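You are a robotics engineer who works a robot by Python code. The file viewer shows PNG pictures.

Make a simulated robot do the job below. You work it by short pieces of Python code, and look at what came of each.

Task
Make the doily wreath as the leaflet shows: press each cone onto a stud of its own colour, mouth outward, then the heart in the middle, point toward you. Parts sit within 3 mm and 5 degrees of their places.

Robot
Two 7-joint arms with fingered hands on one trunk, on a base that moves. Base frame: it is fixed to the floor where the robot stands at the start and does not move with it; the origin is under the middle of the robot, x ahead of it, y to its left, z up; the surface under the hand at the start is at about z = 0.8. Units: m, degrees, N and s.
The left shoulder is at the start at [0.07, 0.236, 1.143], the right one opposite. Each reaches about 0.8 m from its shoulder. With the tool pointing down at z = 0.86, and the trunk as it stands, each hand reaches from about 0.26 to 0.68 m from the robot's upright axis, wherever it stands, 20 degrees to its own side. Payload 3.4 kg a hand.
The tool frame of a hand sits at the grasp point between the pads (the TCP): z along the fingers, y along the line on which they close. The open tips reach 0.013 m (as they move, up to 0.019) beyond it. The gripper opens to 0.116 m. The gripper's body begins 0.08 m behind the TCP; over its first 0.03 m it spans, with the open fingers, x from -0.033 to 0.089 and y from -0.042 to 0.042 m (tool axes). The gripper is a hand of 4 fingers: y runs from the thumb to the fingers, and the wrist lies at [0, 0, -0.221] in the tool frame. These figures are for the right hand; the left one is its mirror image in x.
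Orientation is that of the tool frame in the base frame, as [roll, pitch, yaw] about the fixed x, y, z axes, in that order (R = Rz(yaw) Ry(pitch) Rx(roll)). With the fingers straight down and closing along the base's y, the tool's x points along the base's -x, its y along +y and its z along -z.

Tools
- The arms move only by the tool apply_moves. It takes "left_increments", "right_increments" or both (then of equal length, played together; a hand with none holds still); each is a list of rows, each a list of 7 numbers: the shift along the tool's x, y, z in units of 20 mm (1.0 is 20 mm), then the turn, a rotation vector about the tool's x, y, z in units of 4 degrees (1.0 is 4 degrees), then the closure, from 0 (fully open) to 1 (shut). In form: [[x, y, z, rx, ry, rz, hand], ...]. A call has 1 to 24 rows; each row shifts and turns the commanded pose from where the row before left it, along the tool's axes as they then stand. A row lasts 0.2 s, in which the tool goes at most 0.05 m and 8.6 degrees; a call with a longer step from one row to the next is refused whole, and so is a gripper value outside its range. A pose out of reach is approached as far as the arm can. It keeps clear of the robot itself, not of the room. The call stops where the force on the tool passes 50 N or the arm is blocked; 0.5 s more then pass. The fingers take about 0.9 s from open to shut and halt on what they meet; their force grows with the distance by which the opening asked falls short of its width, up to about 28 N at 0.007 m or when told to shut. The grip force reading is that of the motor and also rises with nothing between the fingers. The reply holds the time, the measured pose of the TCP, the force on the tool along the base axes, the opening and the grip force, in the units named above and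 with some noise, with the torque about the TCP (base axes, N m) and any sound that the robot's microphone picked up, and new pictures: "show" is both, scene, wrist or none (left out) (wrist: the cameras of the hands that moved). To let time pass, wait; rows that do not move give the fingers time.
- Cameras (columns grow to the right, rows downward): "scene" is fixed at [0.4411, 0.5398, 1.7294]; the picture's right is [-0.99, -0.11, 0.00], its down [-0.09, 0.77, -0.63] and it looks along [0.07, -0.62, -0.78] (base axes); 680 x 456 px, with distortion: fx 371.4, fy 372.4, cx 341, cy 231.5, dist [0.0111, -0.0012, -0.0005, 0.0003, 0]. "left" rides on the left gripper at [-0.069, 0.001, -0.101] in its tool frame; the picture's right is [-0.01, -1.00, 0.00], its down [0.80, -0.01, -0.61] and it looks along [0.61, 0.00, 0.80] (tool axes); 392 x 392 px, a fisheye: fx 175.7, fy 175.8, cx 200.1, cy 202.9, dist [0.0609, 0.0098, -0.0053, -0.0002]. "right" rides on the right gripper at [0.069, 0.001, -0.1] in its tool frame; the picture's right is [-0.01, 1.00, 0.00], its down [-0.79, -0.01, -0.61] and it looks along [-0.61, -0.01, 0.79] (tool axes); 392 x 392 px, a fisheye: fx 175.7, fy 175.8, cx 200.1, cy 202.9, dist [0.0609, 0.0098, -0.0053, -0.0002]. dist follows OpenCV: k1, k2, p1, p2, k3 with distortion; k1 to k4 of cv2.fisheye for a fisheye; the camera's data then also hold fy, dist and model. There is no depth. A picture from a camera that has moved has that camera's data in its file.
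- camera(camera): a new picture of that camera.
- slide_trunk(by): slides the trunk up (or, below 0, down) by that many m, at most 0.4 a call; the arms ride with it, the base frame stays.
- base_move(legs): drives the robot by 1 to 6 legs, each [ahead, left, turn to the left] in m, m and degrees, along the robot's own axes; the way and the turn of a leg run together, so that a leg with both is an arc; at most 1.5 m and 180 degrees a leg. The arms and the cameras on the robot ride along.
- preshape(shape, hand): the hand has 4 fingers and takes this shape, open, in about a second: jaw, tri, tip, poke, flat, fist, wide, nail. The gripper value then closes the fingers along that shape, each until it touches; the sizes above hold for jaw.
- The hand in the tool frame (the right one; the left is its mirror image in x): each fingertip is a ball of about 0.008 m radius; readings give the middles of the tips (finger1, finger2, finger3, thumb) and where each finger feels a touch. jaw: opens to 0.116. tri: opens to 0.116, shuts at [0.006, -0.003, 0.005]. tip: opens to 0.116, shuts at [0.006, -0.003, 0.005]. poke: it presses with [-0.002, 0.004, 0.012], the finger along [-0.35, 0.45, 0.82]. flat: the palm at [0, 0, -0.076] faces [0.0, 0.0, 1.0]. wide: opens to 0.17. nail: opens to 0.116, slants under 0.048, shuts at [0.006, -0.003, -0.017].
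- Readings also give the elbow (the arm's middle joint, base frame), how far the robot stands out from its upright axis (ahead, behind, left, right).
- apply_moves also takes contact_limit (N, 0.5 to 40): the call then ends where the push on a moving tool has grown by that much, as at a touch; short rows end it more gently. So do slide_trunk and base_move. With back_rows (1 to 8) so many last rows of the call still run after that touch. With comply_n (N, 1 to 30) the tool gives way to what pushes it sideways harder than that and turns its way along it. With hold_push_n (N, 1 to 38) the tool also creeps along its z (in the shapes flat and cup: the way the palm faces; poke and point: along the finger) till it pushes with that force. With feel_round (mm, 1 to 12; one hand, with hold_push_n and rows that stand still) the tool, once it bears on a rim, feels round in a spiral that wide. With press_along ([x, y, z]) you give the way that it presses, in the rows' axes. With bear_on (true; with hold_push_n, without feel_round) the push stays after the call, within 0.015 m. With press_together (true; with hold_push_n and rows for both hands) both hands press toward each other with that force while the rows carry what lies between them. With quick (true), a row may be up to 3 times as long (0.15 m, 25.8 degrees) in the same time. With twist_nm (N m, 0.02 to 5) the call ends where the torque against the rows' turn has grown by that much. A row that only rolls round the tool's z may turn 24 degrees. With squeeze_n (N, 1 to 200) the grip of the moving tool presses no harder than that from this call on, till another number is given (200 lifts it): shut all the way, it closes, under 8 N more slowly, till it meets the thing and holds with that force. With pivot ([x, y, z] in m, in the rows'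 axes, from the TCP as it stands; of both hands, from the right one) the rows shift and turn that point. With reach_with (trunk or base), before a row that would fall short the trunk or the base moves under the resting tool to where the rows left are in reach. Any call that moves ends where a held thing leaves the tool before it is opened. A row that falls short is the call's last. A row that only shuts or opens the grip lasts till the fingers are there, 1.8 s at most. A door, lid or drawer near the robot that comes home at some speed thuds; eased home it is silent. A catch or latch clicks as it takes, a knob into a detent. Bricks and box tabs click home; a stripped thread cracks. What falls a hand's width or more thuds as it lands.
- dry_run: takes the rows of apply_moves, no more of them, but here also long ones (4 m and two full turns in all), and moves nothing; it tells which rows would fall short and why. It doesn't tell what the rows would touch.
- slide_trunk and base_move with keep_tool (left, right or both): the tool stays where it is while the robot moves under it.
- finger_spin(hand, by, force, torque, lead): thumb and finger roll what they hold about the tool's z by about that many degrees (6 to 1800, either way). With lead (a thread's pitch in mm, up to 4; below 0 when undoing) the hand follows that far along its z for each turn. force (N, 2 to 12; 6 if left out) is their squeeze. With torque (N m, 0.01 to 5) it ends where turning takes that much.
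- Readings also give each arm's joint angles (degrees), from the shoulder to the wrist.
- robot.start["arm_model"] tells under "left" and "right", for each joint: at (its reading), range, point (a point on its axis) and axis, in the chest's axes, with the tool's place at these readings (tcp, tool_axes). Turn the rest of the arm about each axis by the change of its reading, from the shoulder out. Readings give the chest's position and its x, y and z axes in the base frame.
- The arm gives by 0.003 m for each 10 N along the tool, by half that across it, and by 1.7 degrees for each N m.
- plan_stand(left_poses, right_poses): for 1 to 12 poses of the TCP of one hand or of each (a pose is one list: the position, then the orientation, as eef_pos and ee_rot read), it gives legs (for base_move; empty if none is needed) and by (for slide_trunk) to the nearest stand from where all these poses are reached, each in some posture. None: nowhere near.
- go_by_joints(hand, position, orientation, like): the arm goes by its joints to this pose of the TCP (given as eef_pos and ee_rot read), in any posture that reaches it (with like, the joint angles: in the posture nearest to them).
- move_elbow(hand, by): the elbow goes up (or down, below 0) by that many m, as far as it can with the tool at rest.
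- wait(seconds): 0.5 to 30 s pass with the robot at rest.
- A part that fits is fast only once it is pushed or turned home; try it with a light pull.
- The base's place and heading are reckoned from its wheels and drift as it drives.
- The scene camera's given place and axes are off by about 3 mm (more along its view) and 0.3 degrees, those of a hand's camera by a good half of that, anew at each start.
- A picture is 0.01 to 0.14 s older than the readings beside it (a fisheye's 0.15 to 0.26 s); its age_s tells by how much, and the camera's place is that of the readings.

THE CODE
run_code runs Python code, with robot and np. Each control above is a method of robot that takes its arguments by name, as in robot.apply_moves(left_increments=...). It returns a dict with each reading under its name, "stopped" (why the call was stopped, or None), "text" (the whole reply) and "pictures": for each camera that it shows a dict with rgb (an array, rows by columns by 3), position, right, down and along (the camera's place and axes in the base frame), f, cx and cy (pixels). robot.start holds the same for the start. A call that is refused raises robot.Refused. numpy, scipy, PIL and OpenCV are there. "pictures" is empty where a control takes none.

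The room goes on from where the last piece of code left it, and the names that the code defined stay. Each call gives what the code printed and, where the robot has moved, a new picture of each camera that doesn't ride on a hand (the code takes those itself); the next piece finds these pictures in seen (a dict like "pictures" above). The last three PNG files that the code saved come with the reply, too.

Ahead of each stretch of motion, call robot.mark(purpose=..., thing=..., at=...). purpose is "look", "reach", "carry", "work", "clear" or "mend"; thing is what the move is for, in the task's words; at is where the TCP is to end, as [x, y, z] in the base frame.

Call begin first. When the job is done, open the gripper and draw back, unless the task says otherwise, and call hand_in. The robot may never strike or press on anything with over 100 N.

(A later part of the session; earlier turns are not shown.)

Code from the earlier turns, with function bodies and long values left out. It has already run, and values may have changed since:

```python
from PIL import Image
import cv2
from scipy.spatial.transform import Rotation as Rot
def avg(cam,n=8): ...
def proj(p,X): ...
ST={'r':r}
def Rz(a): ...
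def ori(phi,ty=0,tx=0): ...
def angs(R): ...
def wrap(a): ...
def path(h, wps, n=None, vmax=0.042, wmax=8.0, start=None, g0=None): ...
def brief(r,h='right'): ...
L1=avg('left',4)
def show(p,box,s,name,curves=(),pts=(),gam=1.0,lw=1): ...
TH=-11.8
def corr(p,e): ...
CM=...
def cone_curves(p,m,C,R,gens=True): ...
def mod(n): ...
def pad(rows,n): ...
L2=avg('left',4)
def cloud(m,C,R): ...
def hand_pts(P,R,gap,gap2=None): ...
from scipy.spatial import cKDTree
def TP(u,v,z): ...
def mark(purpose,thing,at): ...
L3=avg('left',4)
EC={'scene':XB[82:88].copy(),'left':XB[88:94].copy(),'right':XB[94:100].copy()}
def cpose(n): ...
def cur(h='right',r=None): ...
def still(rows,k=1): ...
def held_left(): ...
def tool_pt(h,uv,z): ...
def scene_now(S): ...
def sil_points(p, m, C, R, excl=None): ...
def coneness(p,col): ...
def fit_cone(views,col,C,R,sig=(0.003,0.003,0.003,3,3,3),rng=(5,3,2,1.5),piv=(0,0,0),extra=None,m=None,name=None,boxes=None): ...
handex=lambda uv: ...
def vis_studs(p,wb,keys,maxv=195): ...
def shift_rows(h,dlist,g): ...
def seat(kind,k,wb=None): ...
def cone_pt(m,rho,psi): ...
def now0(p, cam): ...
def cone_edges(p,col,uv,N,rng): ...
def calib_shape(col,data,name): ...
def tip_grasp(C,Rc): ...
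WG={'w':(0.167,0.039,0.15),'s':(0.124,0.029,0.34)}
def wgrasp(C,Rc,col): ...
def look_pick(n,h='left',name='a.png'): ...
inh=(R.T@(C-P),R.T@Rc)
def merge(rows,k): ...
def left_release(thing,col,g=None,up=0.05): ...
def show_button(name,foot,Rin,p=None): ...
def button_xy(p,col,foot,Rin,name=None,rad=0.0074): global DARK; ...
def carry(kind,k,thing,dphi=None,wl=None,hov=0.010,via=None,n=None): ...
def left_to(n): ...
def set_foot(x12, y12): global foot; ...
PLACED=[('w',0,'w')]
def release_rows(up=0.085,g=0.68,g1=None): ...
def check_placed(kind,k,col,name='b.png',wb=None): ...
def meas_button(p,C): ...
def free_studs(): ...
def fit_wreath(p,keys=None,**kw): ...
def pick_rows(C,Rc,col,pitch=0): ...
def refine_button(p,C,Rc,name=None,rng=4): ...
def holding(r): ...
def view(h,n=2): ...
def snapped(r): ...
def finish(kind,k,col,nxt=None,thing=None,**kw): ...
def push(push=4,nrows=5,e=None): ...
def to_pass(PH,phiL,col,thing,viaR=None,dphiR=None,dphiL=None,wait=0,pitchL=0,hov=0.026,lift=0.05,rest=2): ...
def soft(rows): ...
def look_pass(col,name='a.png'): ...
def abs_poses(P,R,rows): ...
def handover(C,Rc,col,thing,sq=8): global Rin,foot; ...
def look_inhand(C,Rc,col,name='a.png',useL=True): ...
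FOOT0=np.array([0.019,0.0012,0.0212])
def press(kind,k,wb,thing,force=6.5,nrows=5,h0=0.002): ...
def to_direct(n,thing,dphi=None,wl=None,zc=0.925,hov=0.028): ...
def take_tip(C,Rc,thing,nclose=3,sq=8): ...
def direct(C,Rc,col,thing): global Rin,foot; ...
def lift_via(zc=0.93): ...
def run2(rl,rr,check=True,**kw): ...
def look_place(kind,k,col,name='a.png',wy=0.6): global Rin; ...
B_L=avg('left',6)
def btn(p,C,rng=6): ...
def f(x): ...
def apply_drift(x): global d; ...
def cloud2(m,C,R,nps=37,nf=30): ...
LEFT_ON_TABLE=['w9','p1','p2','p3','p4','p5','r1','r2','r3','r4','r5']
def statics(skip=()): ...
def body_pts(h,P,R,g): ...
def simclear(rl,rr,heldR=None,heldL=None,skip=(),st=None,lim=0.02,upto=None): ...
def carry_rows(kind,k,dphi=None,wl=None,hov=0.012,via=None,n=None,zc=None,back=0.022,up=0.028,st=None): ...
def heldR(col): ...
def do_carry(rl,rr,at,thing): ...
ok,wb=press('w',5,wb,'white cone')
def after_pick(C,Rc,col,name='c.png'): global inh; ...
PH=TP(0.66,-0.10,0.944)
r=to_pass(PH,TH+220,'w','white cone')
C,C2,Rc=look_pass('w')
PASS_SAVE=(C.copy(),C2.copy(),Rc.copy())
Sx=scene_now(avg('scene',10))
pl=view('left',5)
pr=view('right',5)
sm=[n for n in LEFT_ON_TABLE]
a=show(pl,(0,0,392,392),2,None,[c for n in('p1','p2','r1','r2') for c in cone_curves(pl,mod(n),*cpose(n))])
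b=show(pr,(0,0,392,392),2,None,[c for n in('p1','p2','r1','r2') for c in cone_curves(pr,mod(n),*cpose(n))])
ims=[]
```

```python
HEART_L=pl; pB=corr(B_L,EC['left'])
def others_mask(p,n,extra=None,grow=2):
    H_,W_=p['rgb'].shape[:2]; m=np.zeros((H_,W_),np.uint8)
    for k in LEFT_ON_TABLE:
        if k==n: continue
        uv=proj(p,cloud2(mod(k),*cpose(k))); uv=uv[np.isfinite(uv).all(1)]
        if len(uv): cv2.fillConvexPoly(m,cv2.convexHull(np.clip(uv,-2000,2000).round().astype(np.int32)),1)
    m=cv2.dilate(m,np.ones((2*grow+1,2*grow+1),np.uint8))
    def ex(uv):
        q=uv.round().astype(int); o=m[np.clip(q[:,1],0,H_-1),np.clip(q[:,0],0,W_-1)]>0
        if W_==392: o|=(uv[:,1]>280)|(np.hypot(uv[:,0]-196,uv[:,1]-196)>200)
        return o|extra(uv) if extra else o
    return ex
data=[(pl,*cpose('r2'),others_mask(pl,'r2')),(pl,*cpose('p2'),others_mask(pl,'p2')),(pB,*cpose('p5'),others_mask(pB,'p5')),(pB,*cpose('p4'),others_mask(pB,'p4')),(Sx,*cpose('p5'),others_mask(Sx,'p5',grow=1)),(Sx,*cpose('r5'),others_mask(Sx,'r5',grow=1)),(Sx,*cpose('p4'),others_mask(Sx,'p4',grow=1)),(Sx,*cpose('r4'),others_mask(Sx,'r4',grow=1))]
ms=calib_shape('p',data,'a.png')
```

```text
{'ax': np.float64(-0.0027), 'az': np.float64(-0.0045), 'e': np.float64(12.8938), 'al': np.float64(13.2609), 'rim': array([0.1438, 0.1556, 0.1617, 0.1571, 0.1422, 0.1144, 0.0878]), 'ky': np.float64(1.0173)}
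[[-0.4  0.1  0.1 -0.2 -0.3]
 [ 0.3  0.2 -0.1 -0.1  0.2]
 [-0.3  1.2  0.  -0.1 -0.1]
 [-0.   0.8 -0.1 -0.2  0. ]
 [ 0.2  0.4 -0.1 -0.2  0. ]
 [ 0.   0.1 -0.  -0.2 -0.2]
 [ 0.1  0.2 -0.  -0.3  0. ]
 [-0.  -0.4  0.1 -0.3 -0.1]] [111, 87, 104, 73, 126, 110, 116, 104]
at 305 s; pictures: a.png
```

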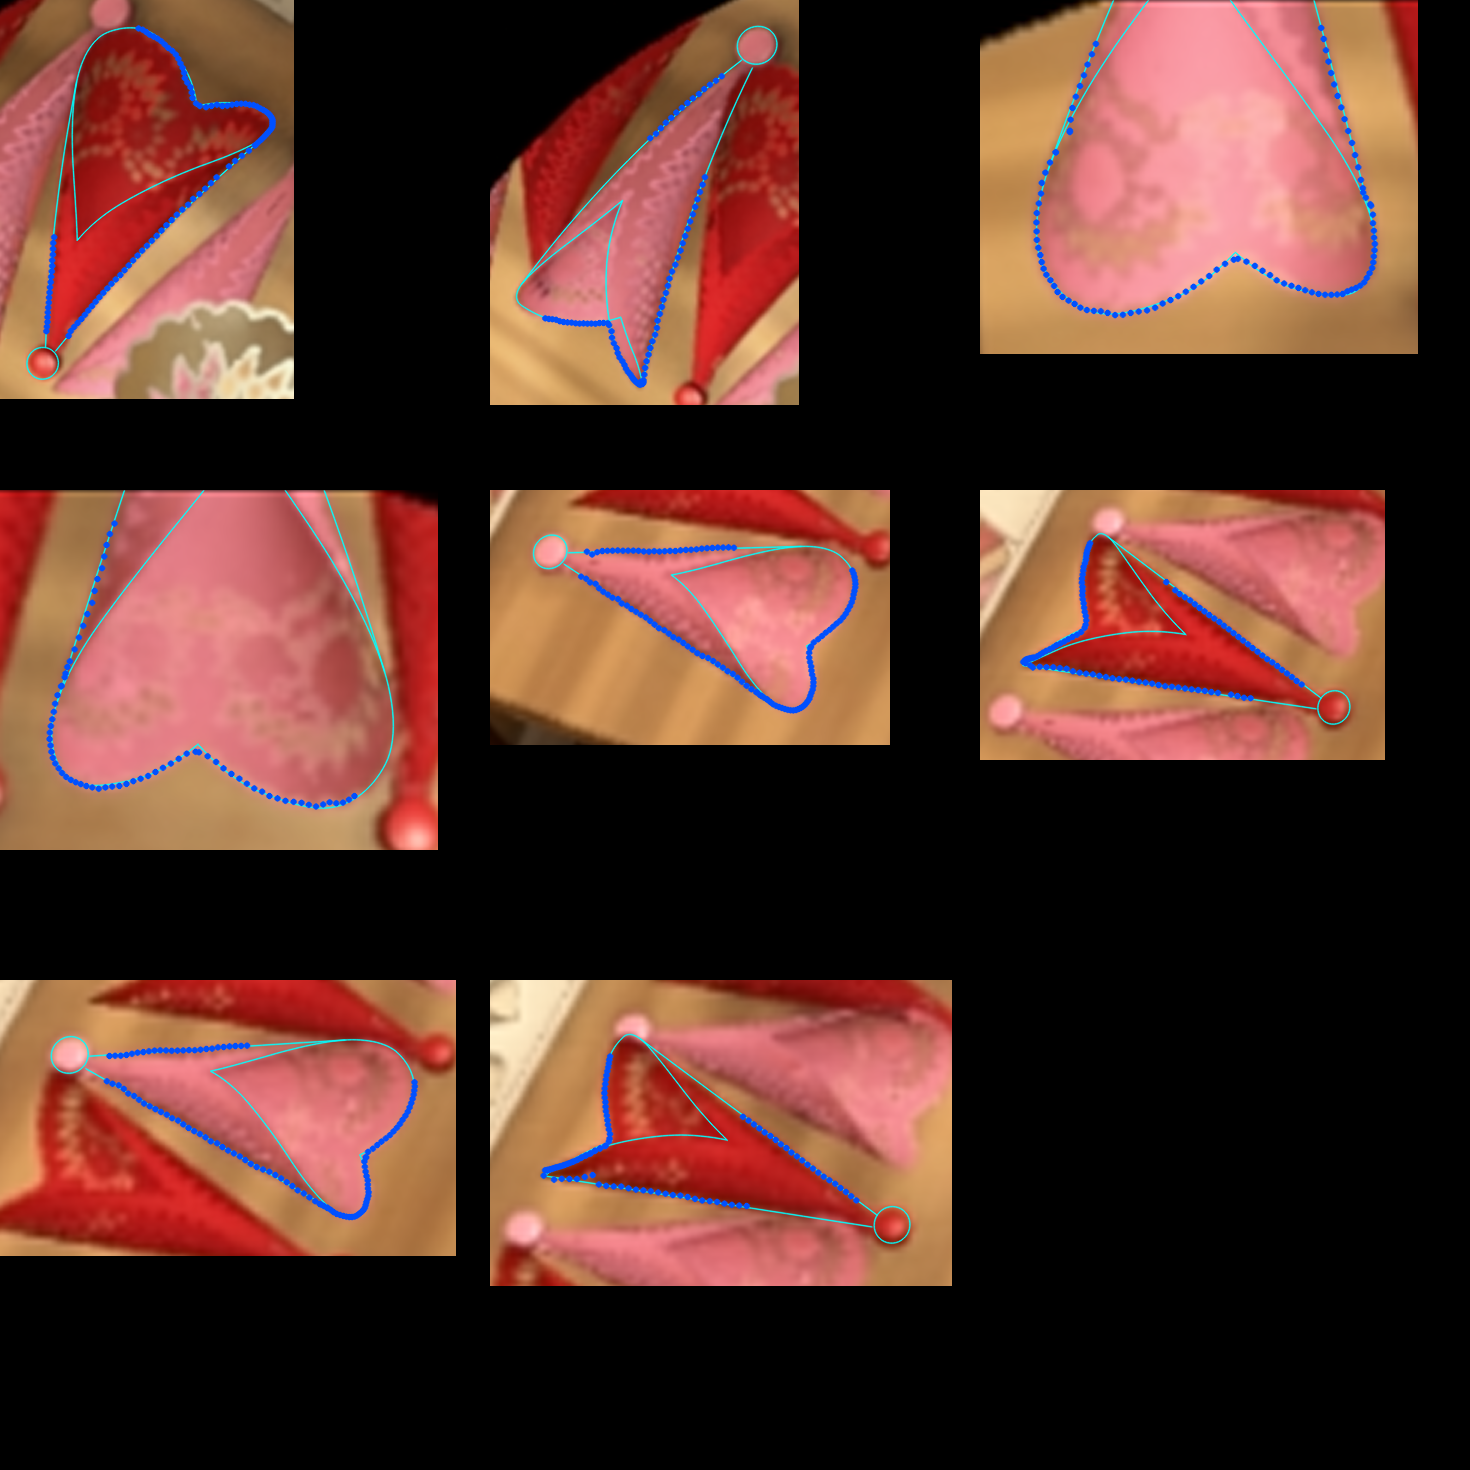

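```python
ms['rim']=list(ms['rim']); CM['s']=ms
def wg(C,Rc,s,h,pit):
    R=Rz(np.degrees(np.arctan2(Rc[1,0],Rc[0,0])))@ori(180,pit); return C+Rc@np.array([s,0,h])-R@[0,0,0.005],R
C0,R0_=cpose('p3'); own=cloud(ms,C0,R0_); nb=np.vstack([cloud(ms,*cpose(n)) for n in('r3','r4')]); to,tn=cKDTree(own),cKDTree(nb)
for s_,h_,pit in[(0.124,0.029,0),(0.124,0.026,13),(0.124,0.023,13),(0.128,0.026,13),(0.128,0.024,10),(0.13,0.026,10),(0.124,0.024,10)]:
    P,R=wg(C0,R0_,s_,h_,pit); out=[]
    for g in(0.26,0.30,0.34):
        co=cn=9
        for dz in np.linspace(0,0.06,13):
            X,rad=hand_pts(P+[0,0,dz],R,0.116*(1-g)); co=min(co,(to.query(X)[0]-rad).min()); cn=min(cn,(tn.query(X)[0]-rad).min())
        out.append((g,round(co*1e3,1),round(cn*1e3,1)))
    # contact points
    cc=[]
    for x in(0.019,-0.019):
        for y in np.arange(0.06,0.01,-0.0002):
            q=P+R@[x,y,0.005]; dd,i=to.query(q)
            if dd<0.008: break
        nrm=R0_.T@(q-own[i]); nrm/=np.linalg.norm(nrm); cc.append((round(y,4),(R0_.T@(own[i]-C0)).round(3).tolist(),round(np.degrees(np.arcsin(nrm[2])))))
    hh=[]
    for pr_ in(8,6,4):
        Rt=R0_@ori(180,pr_); Pt=C0+R0_@np.array([0,0,-0.004])-Rt@FOOT0; m_=9
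        for dz,dl in((0.026,0),(0.013,0),(0,0),(0,0.025),(0,0.05)):
            a=body_pts('right',Pt+[0,0,dz],Rt,0.7); b=body_pts('left',P+[0,0,dl],R,0.45); m_=min(m_,(np.linalg.norm(a[0][:,None]-b[0][None],axis=2)-a[1][:,None]-b[1][None]).min())
        hh.append((pr_,round(m_*1e3)))
    print((s_,h_,pit),out,'\n    ',cc,hh)
# the same for the white pass, as a reference
Cw,Rw=np.zeros(3),np.eye(3); P,R=wg(Cw,Rw,0.167,0.039,0); Pt,Rt=tip_grasp(Cw,Rw); m_=9
for dz,dl in((0.026,0),(0.013,0),(0,0),(0,0.025),(0,0.05)):
    a=body_pts('right',Pt+[0,0,dz],Rt,0.7); b=body_pts('left',P+[0,0,dl],R,0.45); m_=min(m_,(np.linalg.norm(a[0][:,None]-b[0][None],axis=2)-a[1][:,None]-b[1][None]).min())
print('white',m_)
```

```text
(0.124, 0.029, 0) [(0.26, np.float64(6.7), np.float64(-1.4)), (0.3, np.float64(4.4), np.float64(-1.0)), (0.34, np.float64(2.1), np.float64(-0.4))] 
     [(np.float64(0.034), [0.106, 0.026, 0.028], 10), (np.float64(0.044), [0.145, 0.036, 0.029], -3)] [(8, -28), (6, -20), (4, -12)]
(0.124, 0.026, 13) [(0.26, np.float64(7.0), np.float64(-0.0)), (0.3, np.float64(4.7), np.float64(0.3)), (0.34, np.float64(2.5), np.float64(0.9))] 
     [(np.float64(0.0338), [0.108, 0.027, 0.028], 16), (np.float64(0.0428), [0.145, 0.035, 0.023], -9)] [(8, 6), (6, 13), (4, 17)]
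(0.124, 0.023, 13) [(0.26, np.float64(6.8), np.float64(-2.7)), (0.3, np.float64(4.5), np.float64(-2.3)), (0.34, np.float64(2.3), np.float64(-1.6))] 
     [(np.float64(0.0344), [0.108, 0.027, 0.026], 11), (np.float64(0.042), [0.144, 0.034, 0.02], -8)] [(8, 7), (6, 13), (4, 17)]
(0.128, 0.026, 13) [(0.26, np.float64(6.4), np.float64(1.7)), (0.3, np.float64(4.1), np.float64(2.1)), (0.34, np.float64(1.8), np.float64(2.7))] 
     [(np.float64(0.035), [0.112, 0.028, 0.029], 7), (np.float64(0.0436), [0.149, 0.036, 0.024], -15)] [(8, 9), (6, 17), (4, 21)]
(0.128, 0.024, 10) [(0.26, np.float64(6.4), np.float64(-1.0)), (0.3, np.float64(4.1), np.float64(-0.6)), (0.34, np.float64(1.8), np.float64(0.0))] 
     [(np.float64(0.0354), [0.11, 0.028, 0.026], 7), (np.float64(0.0434), [0.149, 0.036, 0.024], -22)] [(8, 6), (6, 10), (4, 15)]
(0.13, 0.026, 10) [(0.26, np.float64(6.5), np.float64(1.6)), (0.3, np.float64(4.2), np.float64(2.0)), (0.34, np.float64(2.0), np.float64(2.6))] 
     [(np.float64(0.0356), [0.114, 0.029, 0.027], 14), (np.float64(0.0442), [0.149, 0.036, 0.024], -7)] [(8, 6), (6, 12), (4, 17)]
(0.124, 0.024, 10) [(0.26, np.float64(6.8), np.float64(-2.8)), (0.3, np.float64(4.5), np.float64(-2.4)), (0.34, np.float64(2.3), np.float64(-1.7))] 
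     [(np.float64(0.0342), [0.108, 0.027, 0.026], 11), (np.float64(0.0426), [0.145, 0.035, 0.023], -17)] [(8, 2), (6, 6), (4, 11)]
white 0.014630366506313192
at 305 s; pictures: none, as the robot has not moved
```

```python
WG['s']=(0.124,0.029,0.30); PITL={'w':0,'s':14}
def wgrasp(C,Rc,col):
    k='w' if col=='w' else 's'; s,h,g=WG[k]; return (*wg(C,Rc,s,h,PITL[k]),g)
def left_to(n,dphi=None,zv=0.125,hv=0.055):
    Pg,Rg,g=wgrasp(*cpose(n),n[0]); Pl_,Rl_=cur('left'); dv=Pl_-Pg; dv[2]=0; a0=angs(Rl_); a1=angs(Rg)
    dL=wrap(a1[0]-a0[0]) if dphi is None else wrap(a1[0]-a0[0]-dphi)+dphi
    q0=Pl_-0.3*dv; q0[2]=Pl_[2]+0.004
    return [(q0,[a0[0]+0.2*dL,a0[1]+0.3*(a1[1]-a0[1]),0],g,0.2*dL),(Pg+0.15*dv+[0,0,zv],[a1[0]-0.08*dL,a1[1],0],g,0.72*dL),(Pg+[0,0,hv],a1,g,0.08*dL)]
C,C2,Rc=PASS_SAVE
ok=handover(C2,Rc,'w','white cone'); print(ok); assert ok
rl,rr,at=carry_rows('w',4,wl=left_to('p5')); b=simclear(rl,rr,heldR=heldR('w'))
if min(v[0] for v in b.values())>0.006:
    r=do_carry(rl,rr,at,'white cone'); wb=look_place('w',4,'w')
```

```text
residual [-0.6  0.4  0.3] F [-0.3, 0.5, -0.3]
off [-0.7 -0.1  0.4] gf 7.9 tips [[0.0188, 0.0065, 0.002], [-0.0192, 0.0184, 0.0049], [-0.019, -0.0146, 0.0052], [0.0173, -0.0065, 0.0022]] touch [None, [-0.0202, 0.0127, 0.0046], [-0.0195, -0.0104, 0.0037], None] q7 -48.0 F [-0.8, -0.1, -0.2]
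8.1 [None, [-0.0195, 0.0129, 0.004], [-0.0205, -0.0099, 0.0039], None]
fit mm [-2.  -0.3  0.1] deg [ 0.9  0.1 -0.3] grow [ 0.2 -0.6] sd [0.4 0.3 0.6] [0.5 0.3 0.1] n [21, 125]
foot [0.0199 0.0027 0.0208] in-hand dev (yaw,pitch,roll) [-0.3  0.1  0.9]
True
rows 22 clearances mm: {'rightcone/drum': (10, 10.7), 'right/drum': (11, 11.3), 'left/rightcone': (18, 0.7), 'right/w3': (18, 13.7), 'left/right': (19, 0.0)}
t 331.5 qR [76.8, 50.1, -83.6, 60.7, 87.6, -89.8, -61.7] qL [71.7, 97.7, -79.1, 97.9, -88.5, 68.6, 90.0]
wreath shift [ 1.52 -0.47  0.19  0.05] used ['U3', 'U4', 'U5', 'U6'] res [0.1 0.  0.2 0.1]
fit mm [-0. -0. -0.] deg [-0.   0.   0.6] grow [0.9] sd [0.2 0.3 0.2] [0.1 0.1 0.2] n [35]
foot-stud mm [-1.1 -0.4 12.4] angle err (yaw,pitch,roll) [0.8 0.2 0.2]
foot arc now at 304.0 156.0
yaw correction used 0.61
at 333 s; pictures: scene, c.png, a.png
```

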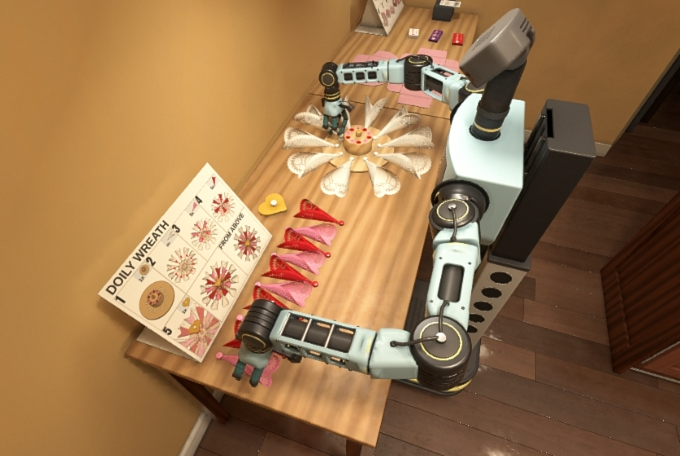

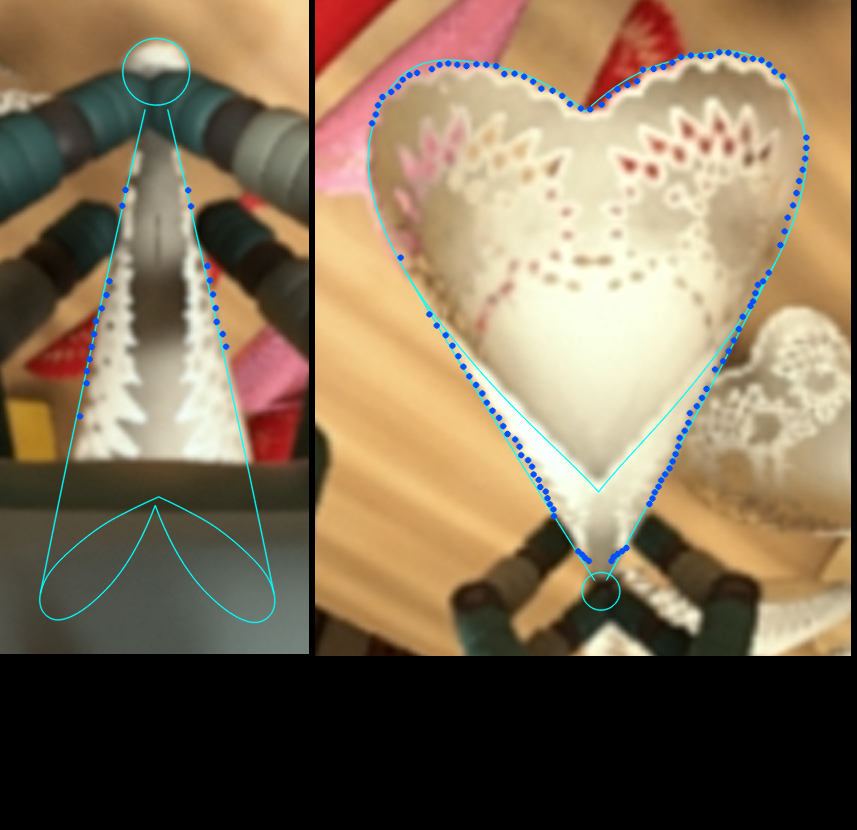

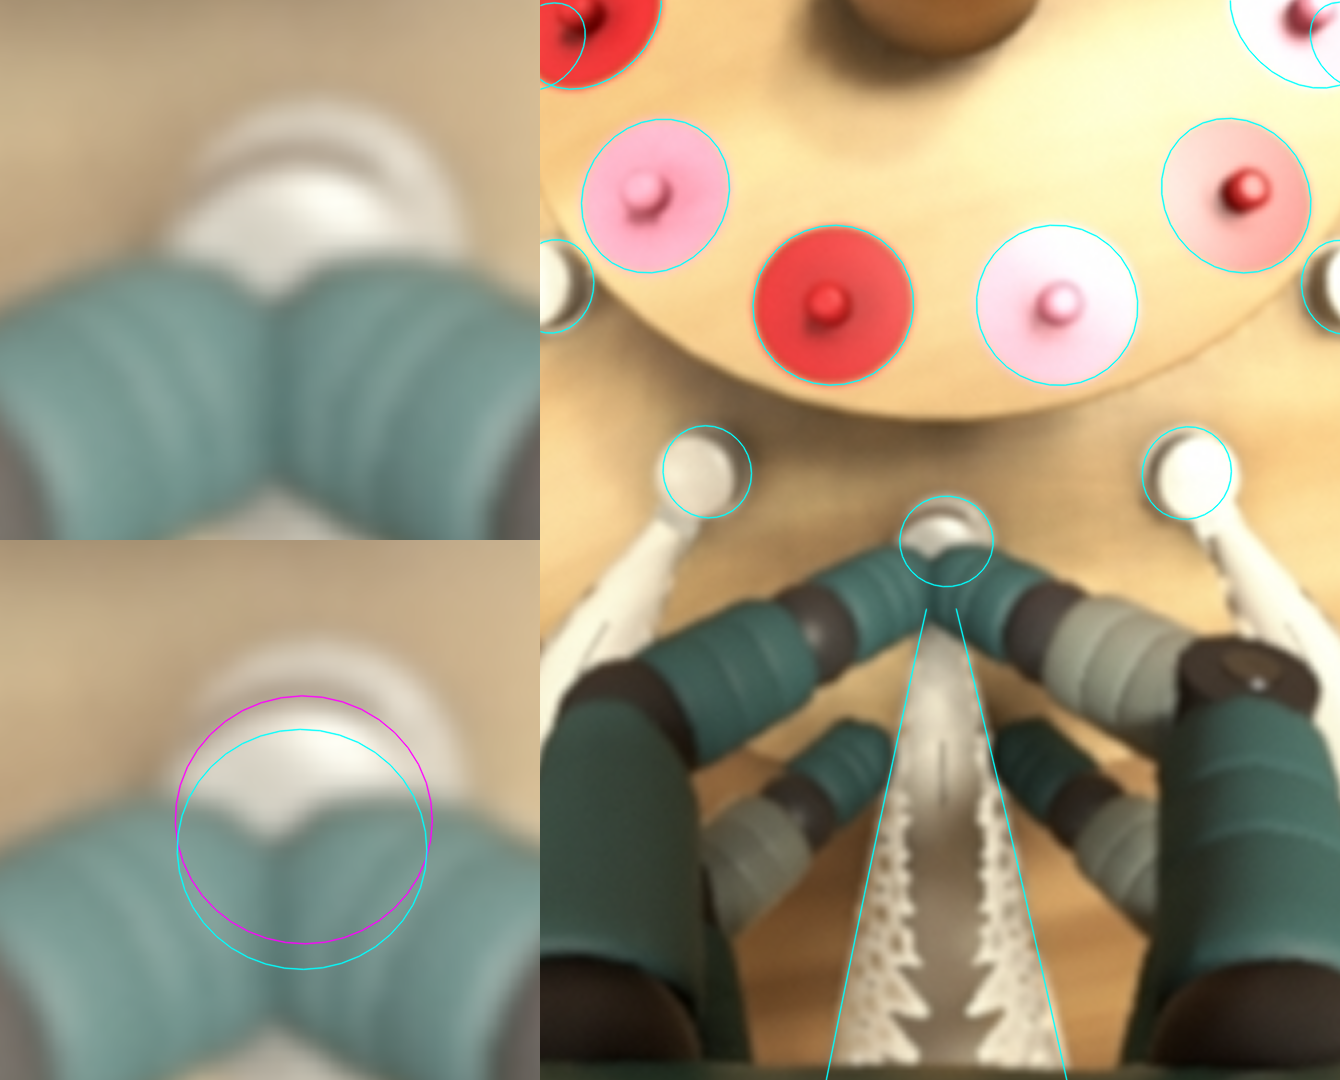

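```python
set_foot(302,137)
ok,wb=press('w',4,wb,'white cone'); print(ok); brief(ST['r'])
def look_pick(n,h='left',name='a.png'):
    p=view(h); C,Rc=cpose(n)
    C,Rc=fit_cone([(p,others_mask(p,n,grow=1))],n[0],C,Rc,sig=(0.003,0.003,0.0007,0.3,0.3,2),rng=(4,2,1.5),name=name); return C,Rc
C,Rc=look_pick('p5')
p=view('left',1); show(p,(0,0,392,392),3,'b.png',[c for n in('p5','r5','p4') for c in cone_curves(p,mod(n),*cpose(n))])
```

```text
foot [0.0187 0.0027 0.021 ]
wreath shift [ 0.3   1.89 -0.11 -0.05] used ['U3', 'U4', 'U5', 'U6'] res [0.1 0.1 0.1 0.1]
before press: stud-foot [-0.2 -0.1 -1.9] F [-1.6, 0.1, 0.6]
** heard: snap
['right_contact_force: [-3.3, 2.2, 5.2]', 'right_mean force: [-2.17, 1.6, 4.05]', 'right_touch: [-, [-0.0202, 0.0129, 0.0044], [-0.02, -0.0096, 0.004], -]', 'heard: snap']
True
t 341.2 stopped None pos [0.5953, -0.6718, 0.8272] ang [149.9   7.6   1.1] F [-3.3, 2.2, 5.2] T [0.01, -0.04, -0.01] gap 0.0097 gf 8.2
   tips [[0.0188, 0.0065, 0.002], [-0.0194, 0.0182, 0.0037], [-0.019, -0.0146, 0.0052], [0.0175, -0.0063, 0.0021]] q [75.6, 48.7, -83.7, 58.4, 87.1, -88.4, -61.7] base [0.1418, -0.1814, -11.1]
   >> right_mean force: [-2.17, 1.6, 4.05]
   >> right_touch: [-, [-0.0202, 0.0129, 0.0044], [-0.02, -0.0096, 0.004], -]
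   >> right joints allow a turn about the tool's z of: [230.0, -110.0]
   >> heard: snap
fit mm [ 0.9  0.4 -0. ] deg [ 0.2 -0.1 -0.3] grow [0.1] sd [0.4 0.3 0.6] [0.3 0.2 0.2] n [140]
at 344 s; pictures: scene, a.png, b.png
```

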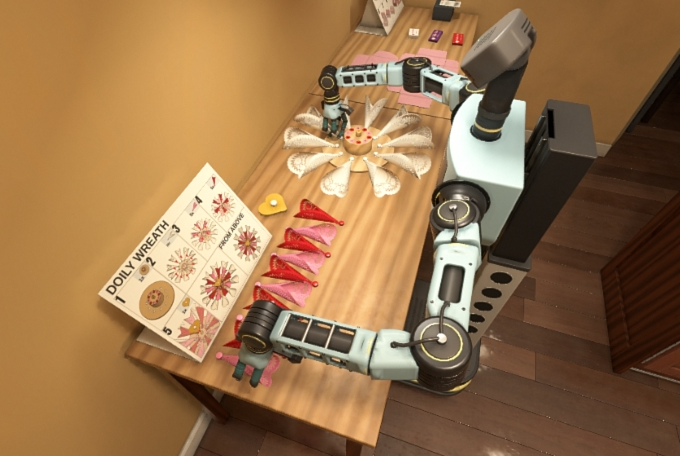

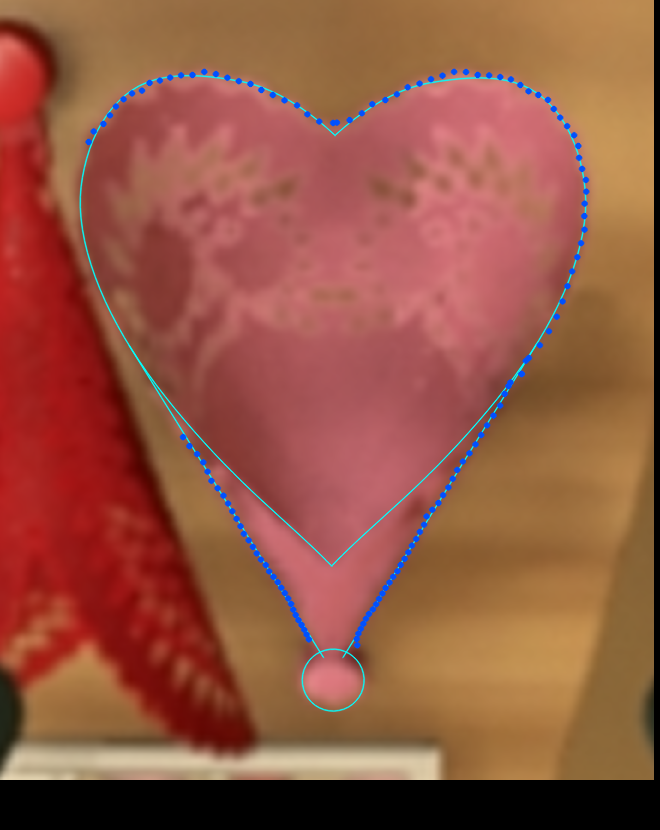

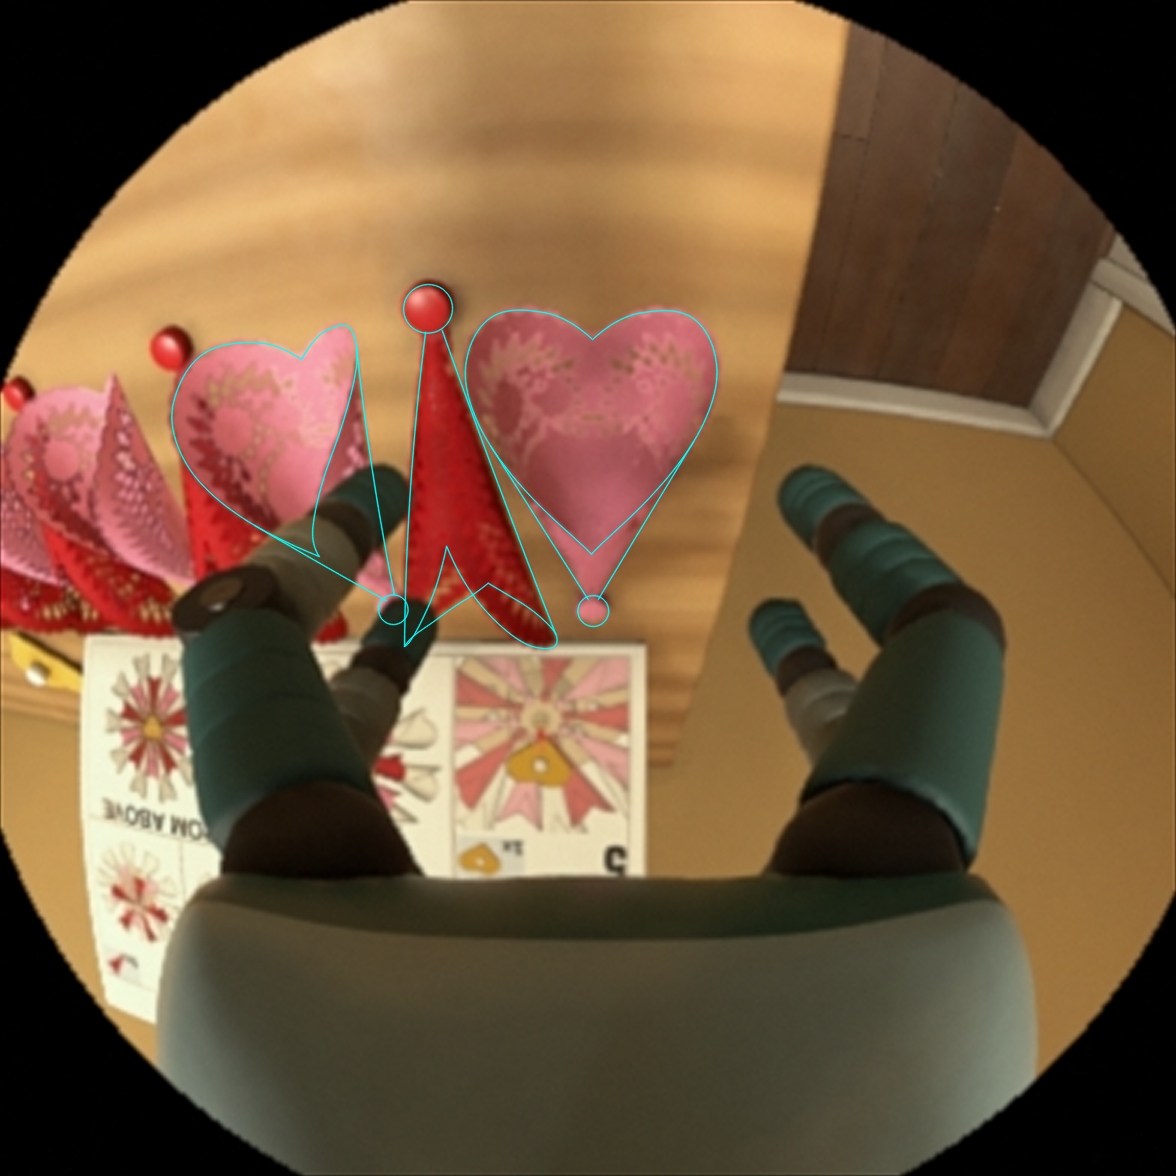

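```python
def finish(kind,k,col,nxt=None,thing=None,CR=None,**kw):
    PLACED.append((kind,k,col)); rr,Pu=release_rows(**kw); rl=None
    if nxt:
        C,Rc=CR or look_pick(nxt); rl,Pg=pick_rows(C,Rc,nxt[0]); mark('reach',{'w':'white cone','p':'pink cone','r':'red cone'}[nxt[0]],Pg)
    else: mark('clear',thing,Pu); rr=still(rr,1)
    r=run2(rl,rr,squeeze_n=5); print('t',r['time'],'elbows',r['right_elbow'],r['left_elbow'],'q7',r['right_joint angles'][6],r['left_joint angles'][6])
    if nxt: LEFT_ON_TABLE.remove(nxt); after_pick(C,Rc,nxt[0])
    check_placed(kind,k,col,wb=wb)
def after_pick(C,Rc,col,name='c.png'):
    global inh
    P,R=cur('left'); p=view('left'); ex=others_mask(p,None,grow=0) if False else handex
    pv=(0.14 if col=='w' else 0.11,0,0.03)
    C1,R1=fit_cone([(p,ex)],col,C,Rc,sig=(0.002,0.003,0.001,1,0.7,4),rng=(6,4,3,2),piv=pv)
    C1,R1=fit_cone([(p,ex)],col,C1,R1,sig=(0.002,0.003,0.001,1,0.7,3),rng=(4,2,1.5),piv=pv,name=name); inh=(R.T@(C1-P),R.T@R1); print('in left',inh[0].round(4),'gf',ST['r']['left_grip_force'],ST['r'].get('left_touch'),ST['r']['left_fingertips'])
finish('w',4,'w','p5','white cone',CR=(C,Rc),up=0.10)
p=view('left',2); show(p,(0,0,392,392),3,'a.png',[c for n in('r5','p4') for c in cone_curves(p,mod(n),*cpose(n))]+cone_curves(p,CM['s'],*held_left()))
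```

```text
t 352.6 elbows [0.3055, -0.6633, 1.1294] [0.3141, 0.3061, 1.1484] q7 -57.0 90.4
fit mm [ 0.5 -0.2  0.4] deg [0.2 0.6 0.8] grow [0.4] sd [0.5 0.2 0.5] [0.5 0.2 0.2] n [149]
fit mm [ 0.2 -0.1  0.2] deg [ 0.2  0.2 -0. ] grow [0.3] sd [0.5 0.2 0.5] [0.5 0.2 0.2] n [151]
in left [ 0.1126 -0.001   0.0607] gf 4.9 [[-0.0194, 0.0375, 0.0038], [0.0155, 0.028, 0.0071], [0.0158, -0.0271, 0.008], [-0.0198, -0.0353, 0.0042]] [[-0.0195, 0.0434, 0.0046], [0.0191, 0.0335, 0.0054], [0.019, -0.0315, 0.0056], [-0.0195, -0.0406, 0.0045]]
wreath shift [ 1.04 -1.3  -0.41  0.03] used ['U1', 'U2', 'U3', 'U4', 'U5', 'U6', 'U7', 'U8'] res [0.1 0.1 0.1 0.1 0.1 0.1 0.1 0.1]
button off seat mm (radial, side) [0.2 0.1]
fit mm [ 0.7 -0.2  0.2] deg [ 0.3 -0.4  0.1] grow [0.8] sd [0.4 0.3 0.3] [0.4 0.2 0.2] n [153]
at 353 s; pictures: scene, c.png, b.png, a.png
```

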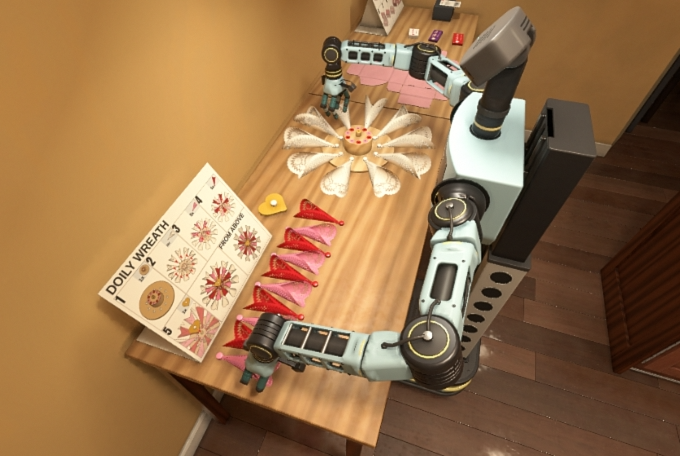

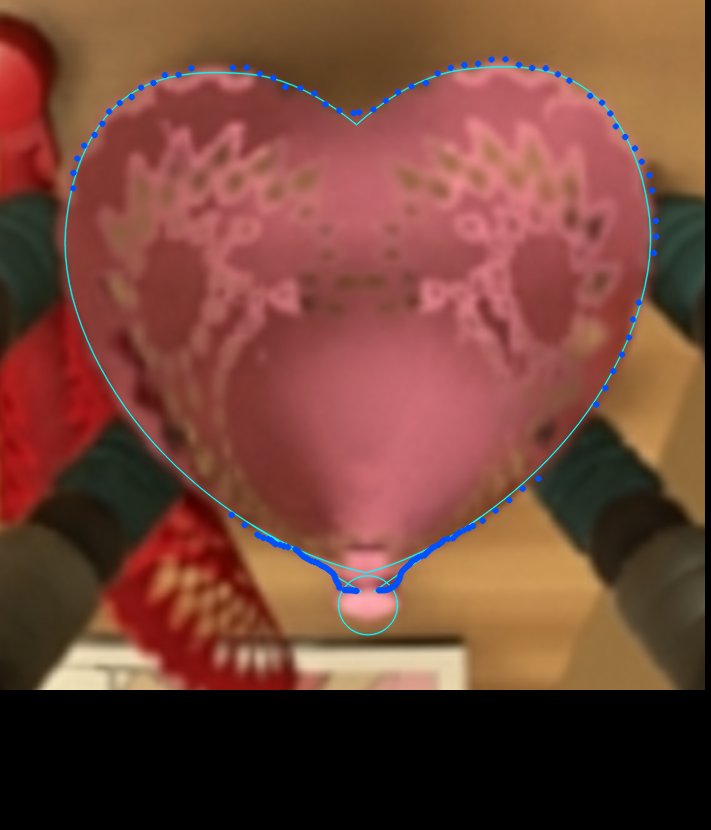

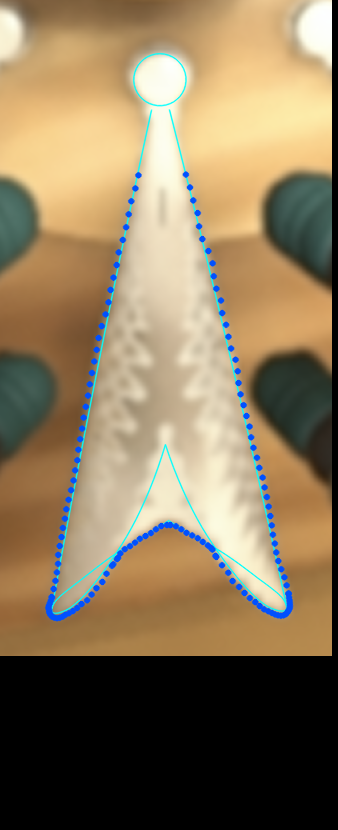

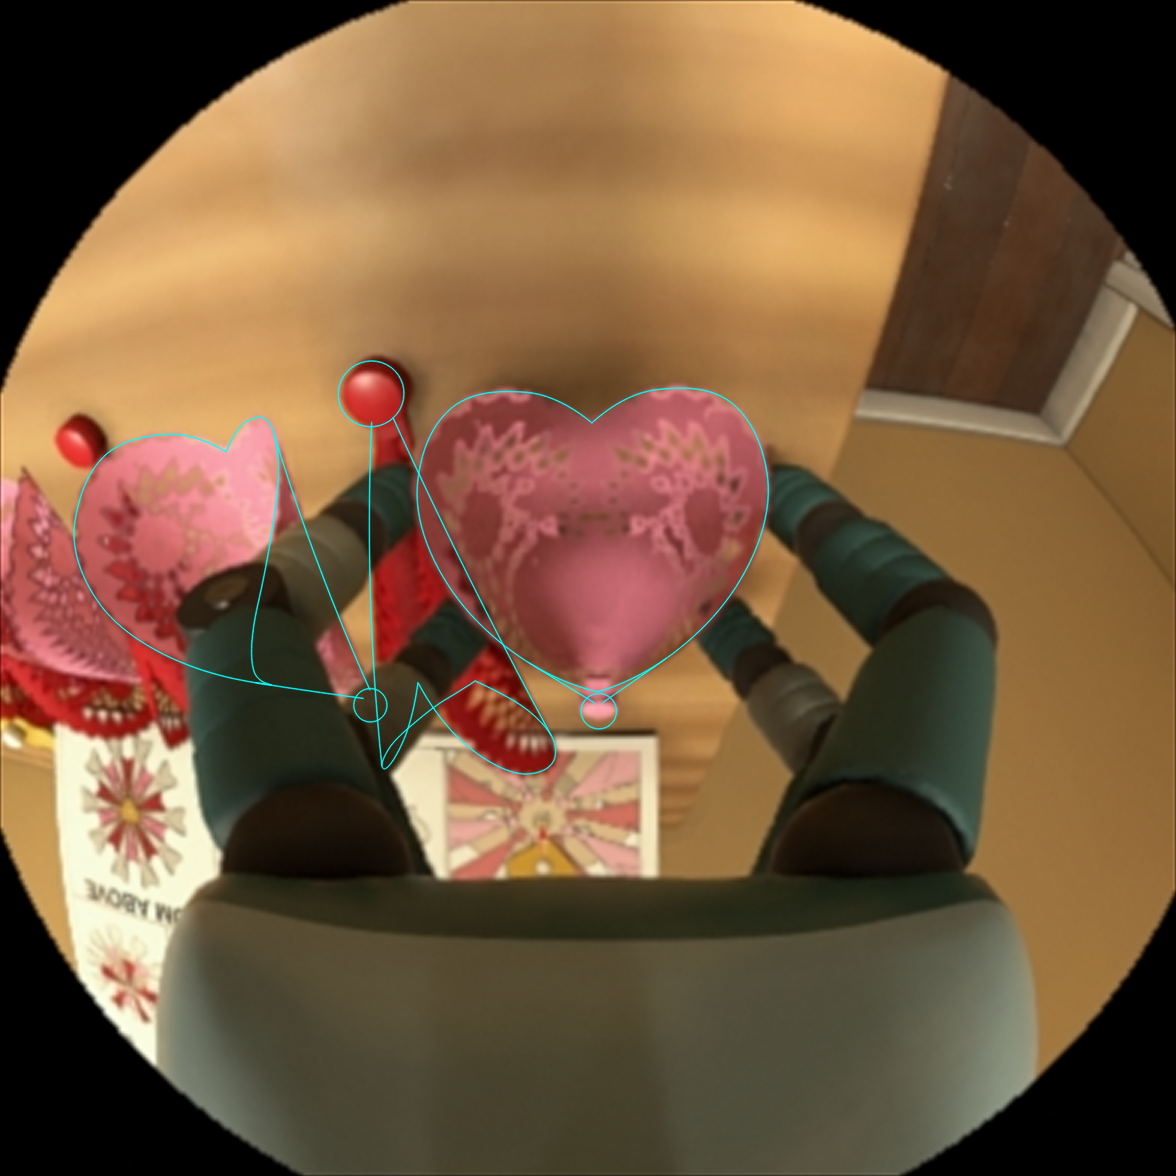

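```python
PITCH=7
def pass_rows(PH,phiL,col,viaR=None,dphiR=None,dphiL=None,hov=0.026,lift=0.062,st=None,zR=None,viaL=None,side=None):
    RH=ori(phiL,PITL['w' if col=='w' else 's']); C=PH+RH@inh[0]; Rc=RH@inh[1]; Pt,Rt=tip_grasp(C,Rc)
    st=st or {'left':cur('left'),'right':cur('right')}; (Pl_,Rl_),(Pr_,Rr_)=st['left'],st['right']
    dl=PH-Pl_; dl[2]=0; L=np.linalg.norm(dl); ul=dl/L; aL=angs(Rl_)
    dL=wrap(phiL-aL[0]) if dphiL is None else wrap(phiL-aL[0]-dphiL)+dphiL
    wl=[(Pl_+[0,0,0.014],aL,1.0,0),(Pl_+[0,0,lift]+0.003*ul,aL,1.0,0),(Pl_+min(0.3*L,0.04)*ul+[0,0,PH[2]-Pl_[2]-0.012],aL+[0.05*dL,0,0],1.0,0.05*dL)]
    if viaL: wl+=[(viaL[0],aL+[viaL[1]*dL,0,0],1.0,(viaL[1]-0.05)*dL),(PH,angs(RH),1.0,(1-viaL[1])*dL)]
    else: wl.append((PH,angs(RH),1.0,0.95*dL))
    aR=angs(Rt); a0=angs(Rr_); dR=wrap(aR[0]-a0[0]) if dphiR is None else wrap(aR[0]-a0[0]-dphiR)+dphiR
    dv=Pr_-Pt if side is None else side.copy(); dv[2]=0; dv/=np.linalg.norm(dv)
    via=Pt+dv*0.075+[0,0,0.05]-Rc[:,0]*0.015
    wr=[(via,[aR[0]-0.04*dR,aR[1]*0.7,0],0.69,0.96*dR),(Pt+[0,0,hov],aR,0.69,0.04*dR)]
    if viaR is not None: wr=[(viaR[0],[a0[0]+viaR[1]*dR,0,0],0.69,viaR[1]*dR),(via,wr[0][1],0.69,(0.96-viaR[1])*dR),wr[1]]
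    nl=len(path('left',wl,start=st['left'],vmax=0.034)[0]); nr=len(path('right',wr,start=st['right'])[0]); n=max(nl+1,nr)
    rl=soft(path('left',wl,n=max(nl,n-1 if n-nl<8 else n-4),start=st['left'])[0])
    rr=soft(path('right',wr,n=n,start=st['right'])[0]); print('nl,nr',nl,nr,'dL,dR',round(dL),round(dR))
    return pad(rl,len(rr)),rr
def dry(rl,rr):
    rows={h:v for h,v in(('left',rl),('right',rr)) if v}; n=max(len(v) for v in rows.values()); k=int(np.ceil(n/24))
    t=robot.dry_run(**{h+'_increments':merge(pad(v,n),k) for h,v in rows.items()})['text']; print('\n'.join(l for l in t.split('\n') if 'fingertips at' not in l)); return 'short' not in t
def do_pass(rl,rr,PH,thing):
    mark('carry',thing,PH); r=run2(still(rl,2),still(rr,2)); print('t',r['time'],'qL',r['left_joint angles'],'qR',r['right_joint angles'],r['left_elbow'],r['right_elbow'],'gf',r['left_grip_force']); return r
PH=TP(0.62,-0.11,0.96)
rl,rr=pass_rows(PH,TH+255,'p'); b=simclear(rl,rr,heldL=('p',*inh)); dry(rl,rr)
```

```text
nl,nr 21 17 dL,dR -105 94
rows 23 clearances mm: {'left/r5': (9, 0.0), 'right/leftcone': (11, 22.7), 'leftcone/r5': (11, 1.3), 'left/right': (14, 22.7), 'left/p4': (20, 0.0)}
every row is in reach
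at 353 s; pictures: scene
```

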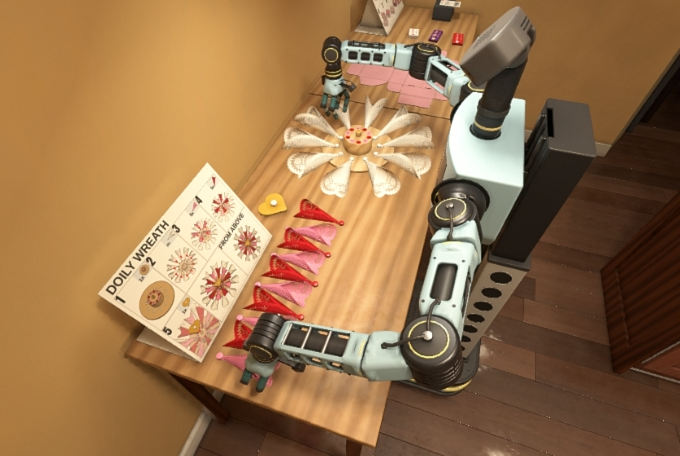

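```python
def look_pass(col,name='a.png'):
    pR=view('right'); pL=view('left'); C,Rc=held_left()
    ex=others_mask(pL,None,grow=1) if col!='w' else handex
    C,Rc=fit_cone([(pL,ex)],col,C,Rc,sig=(0.0015,0.0015,0.0015,2,1.2,1.5),rng=(4,2,1.5),piv=(0.11,0,0.03),name=name)
    C2=refine_button(pR,C,Rc,'b.png')
    print('cone angles',Rot.from_matrix(Rc).as_euler('ZYX',degrees=True).round(1))
    a=show(pR,(100,70,300,300),4,None,cone_curves(pR,mod(col),C2,Rc)); b=show(pL,(100,100,300,330),4,None,cone_curves(pL,mod(col),C2,Rc)); Image.fromarray(np.hstack([a,b])).save('c.png')
    return C,C2,Rc
r=do_pass(rl,rr,PH,'pink cone')
C,C2,Rc=look_pass('p')
```

```text
t 358.5 qL [81.2, 30.5, -73.9, 101.1, -87.1, 91.2, 54.1] qR [93.3, 25.5, -86.0, 102.6, 95.1, -102.2, -87.7] [0.5218, 0.1032, 1.1146] [0.4008, -0.5655, 1.1614] gf 5.0
fit mm [ 1.1 -0.5  0.1] deg [1.6 1.1 0.5] grow [0.4] sd [0.5 0.2 0.6] [0.7 0.2 0.2] n [100]
button shift px [ 1.3 -0.4  0.2] e 0.22 mm [-0.3  1.  -0.1]
cone angles [64.5  1.9  2.4]
at 358 s; pictures: scene, a.png, b.png, c.png
```

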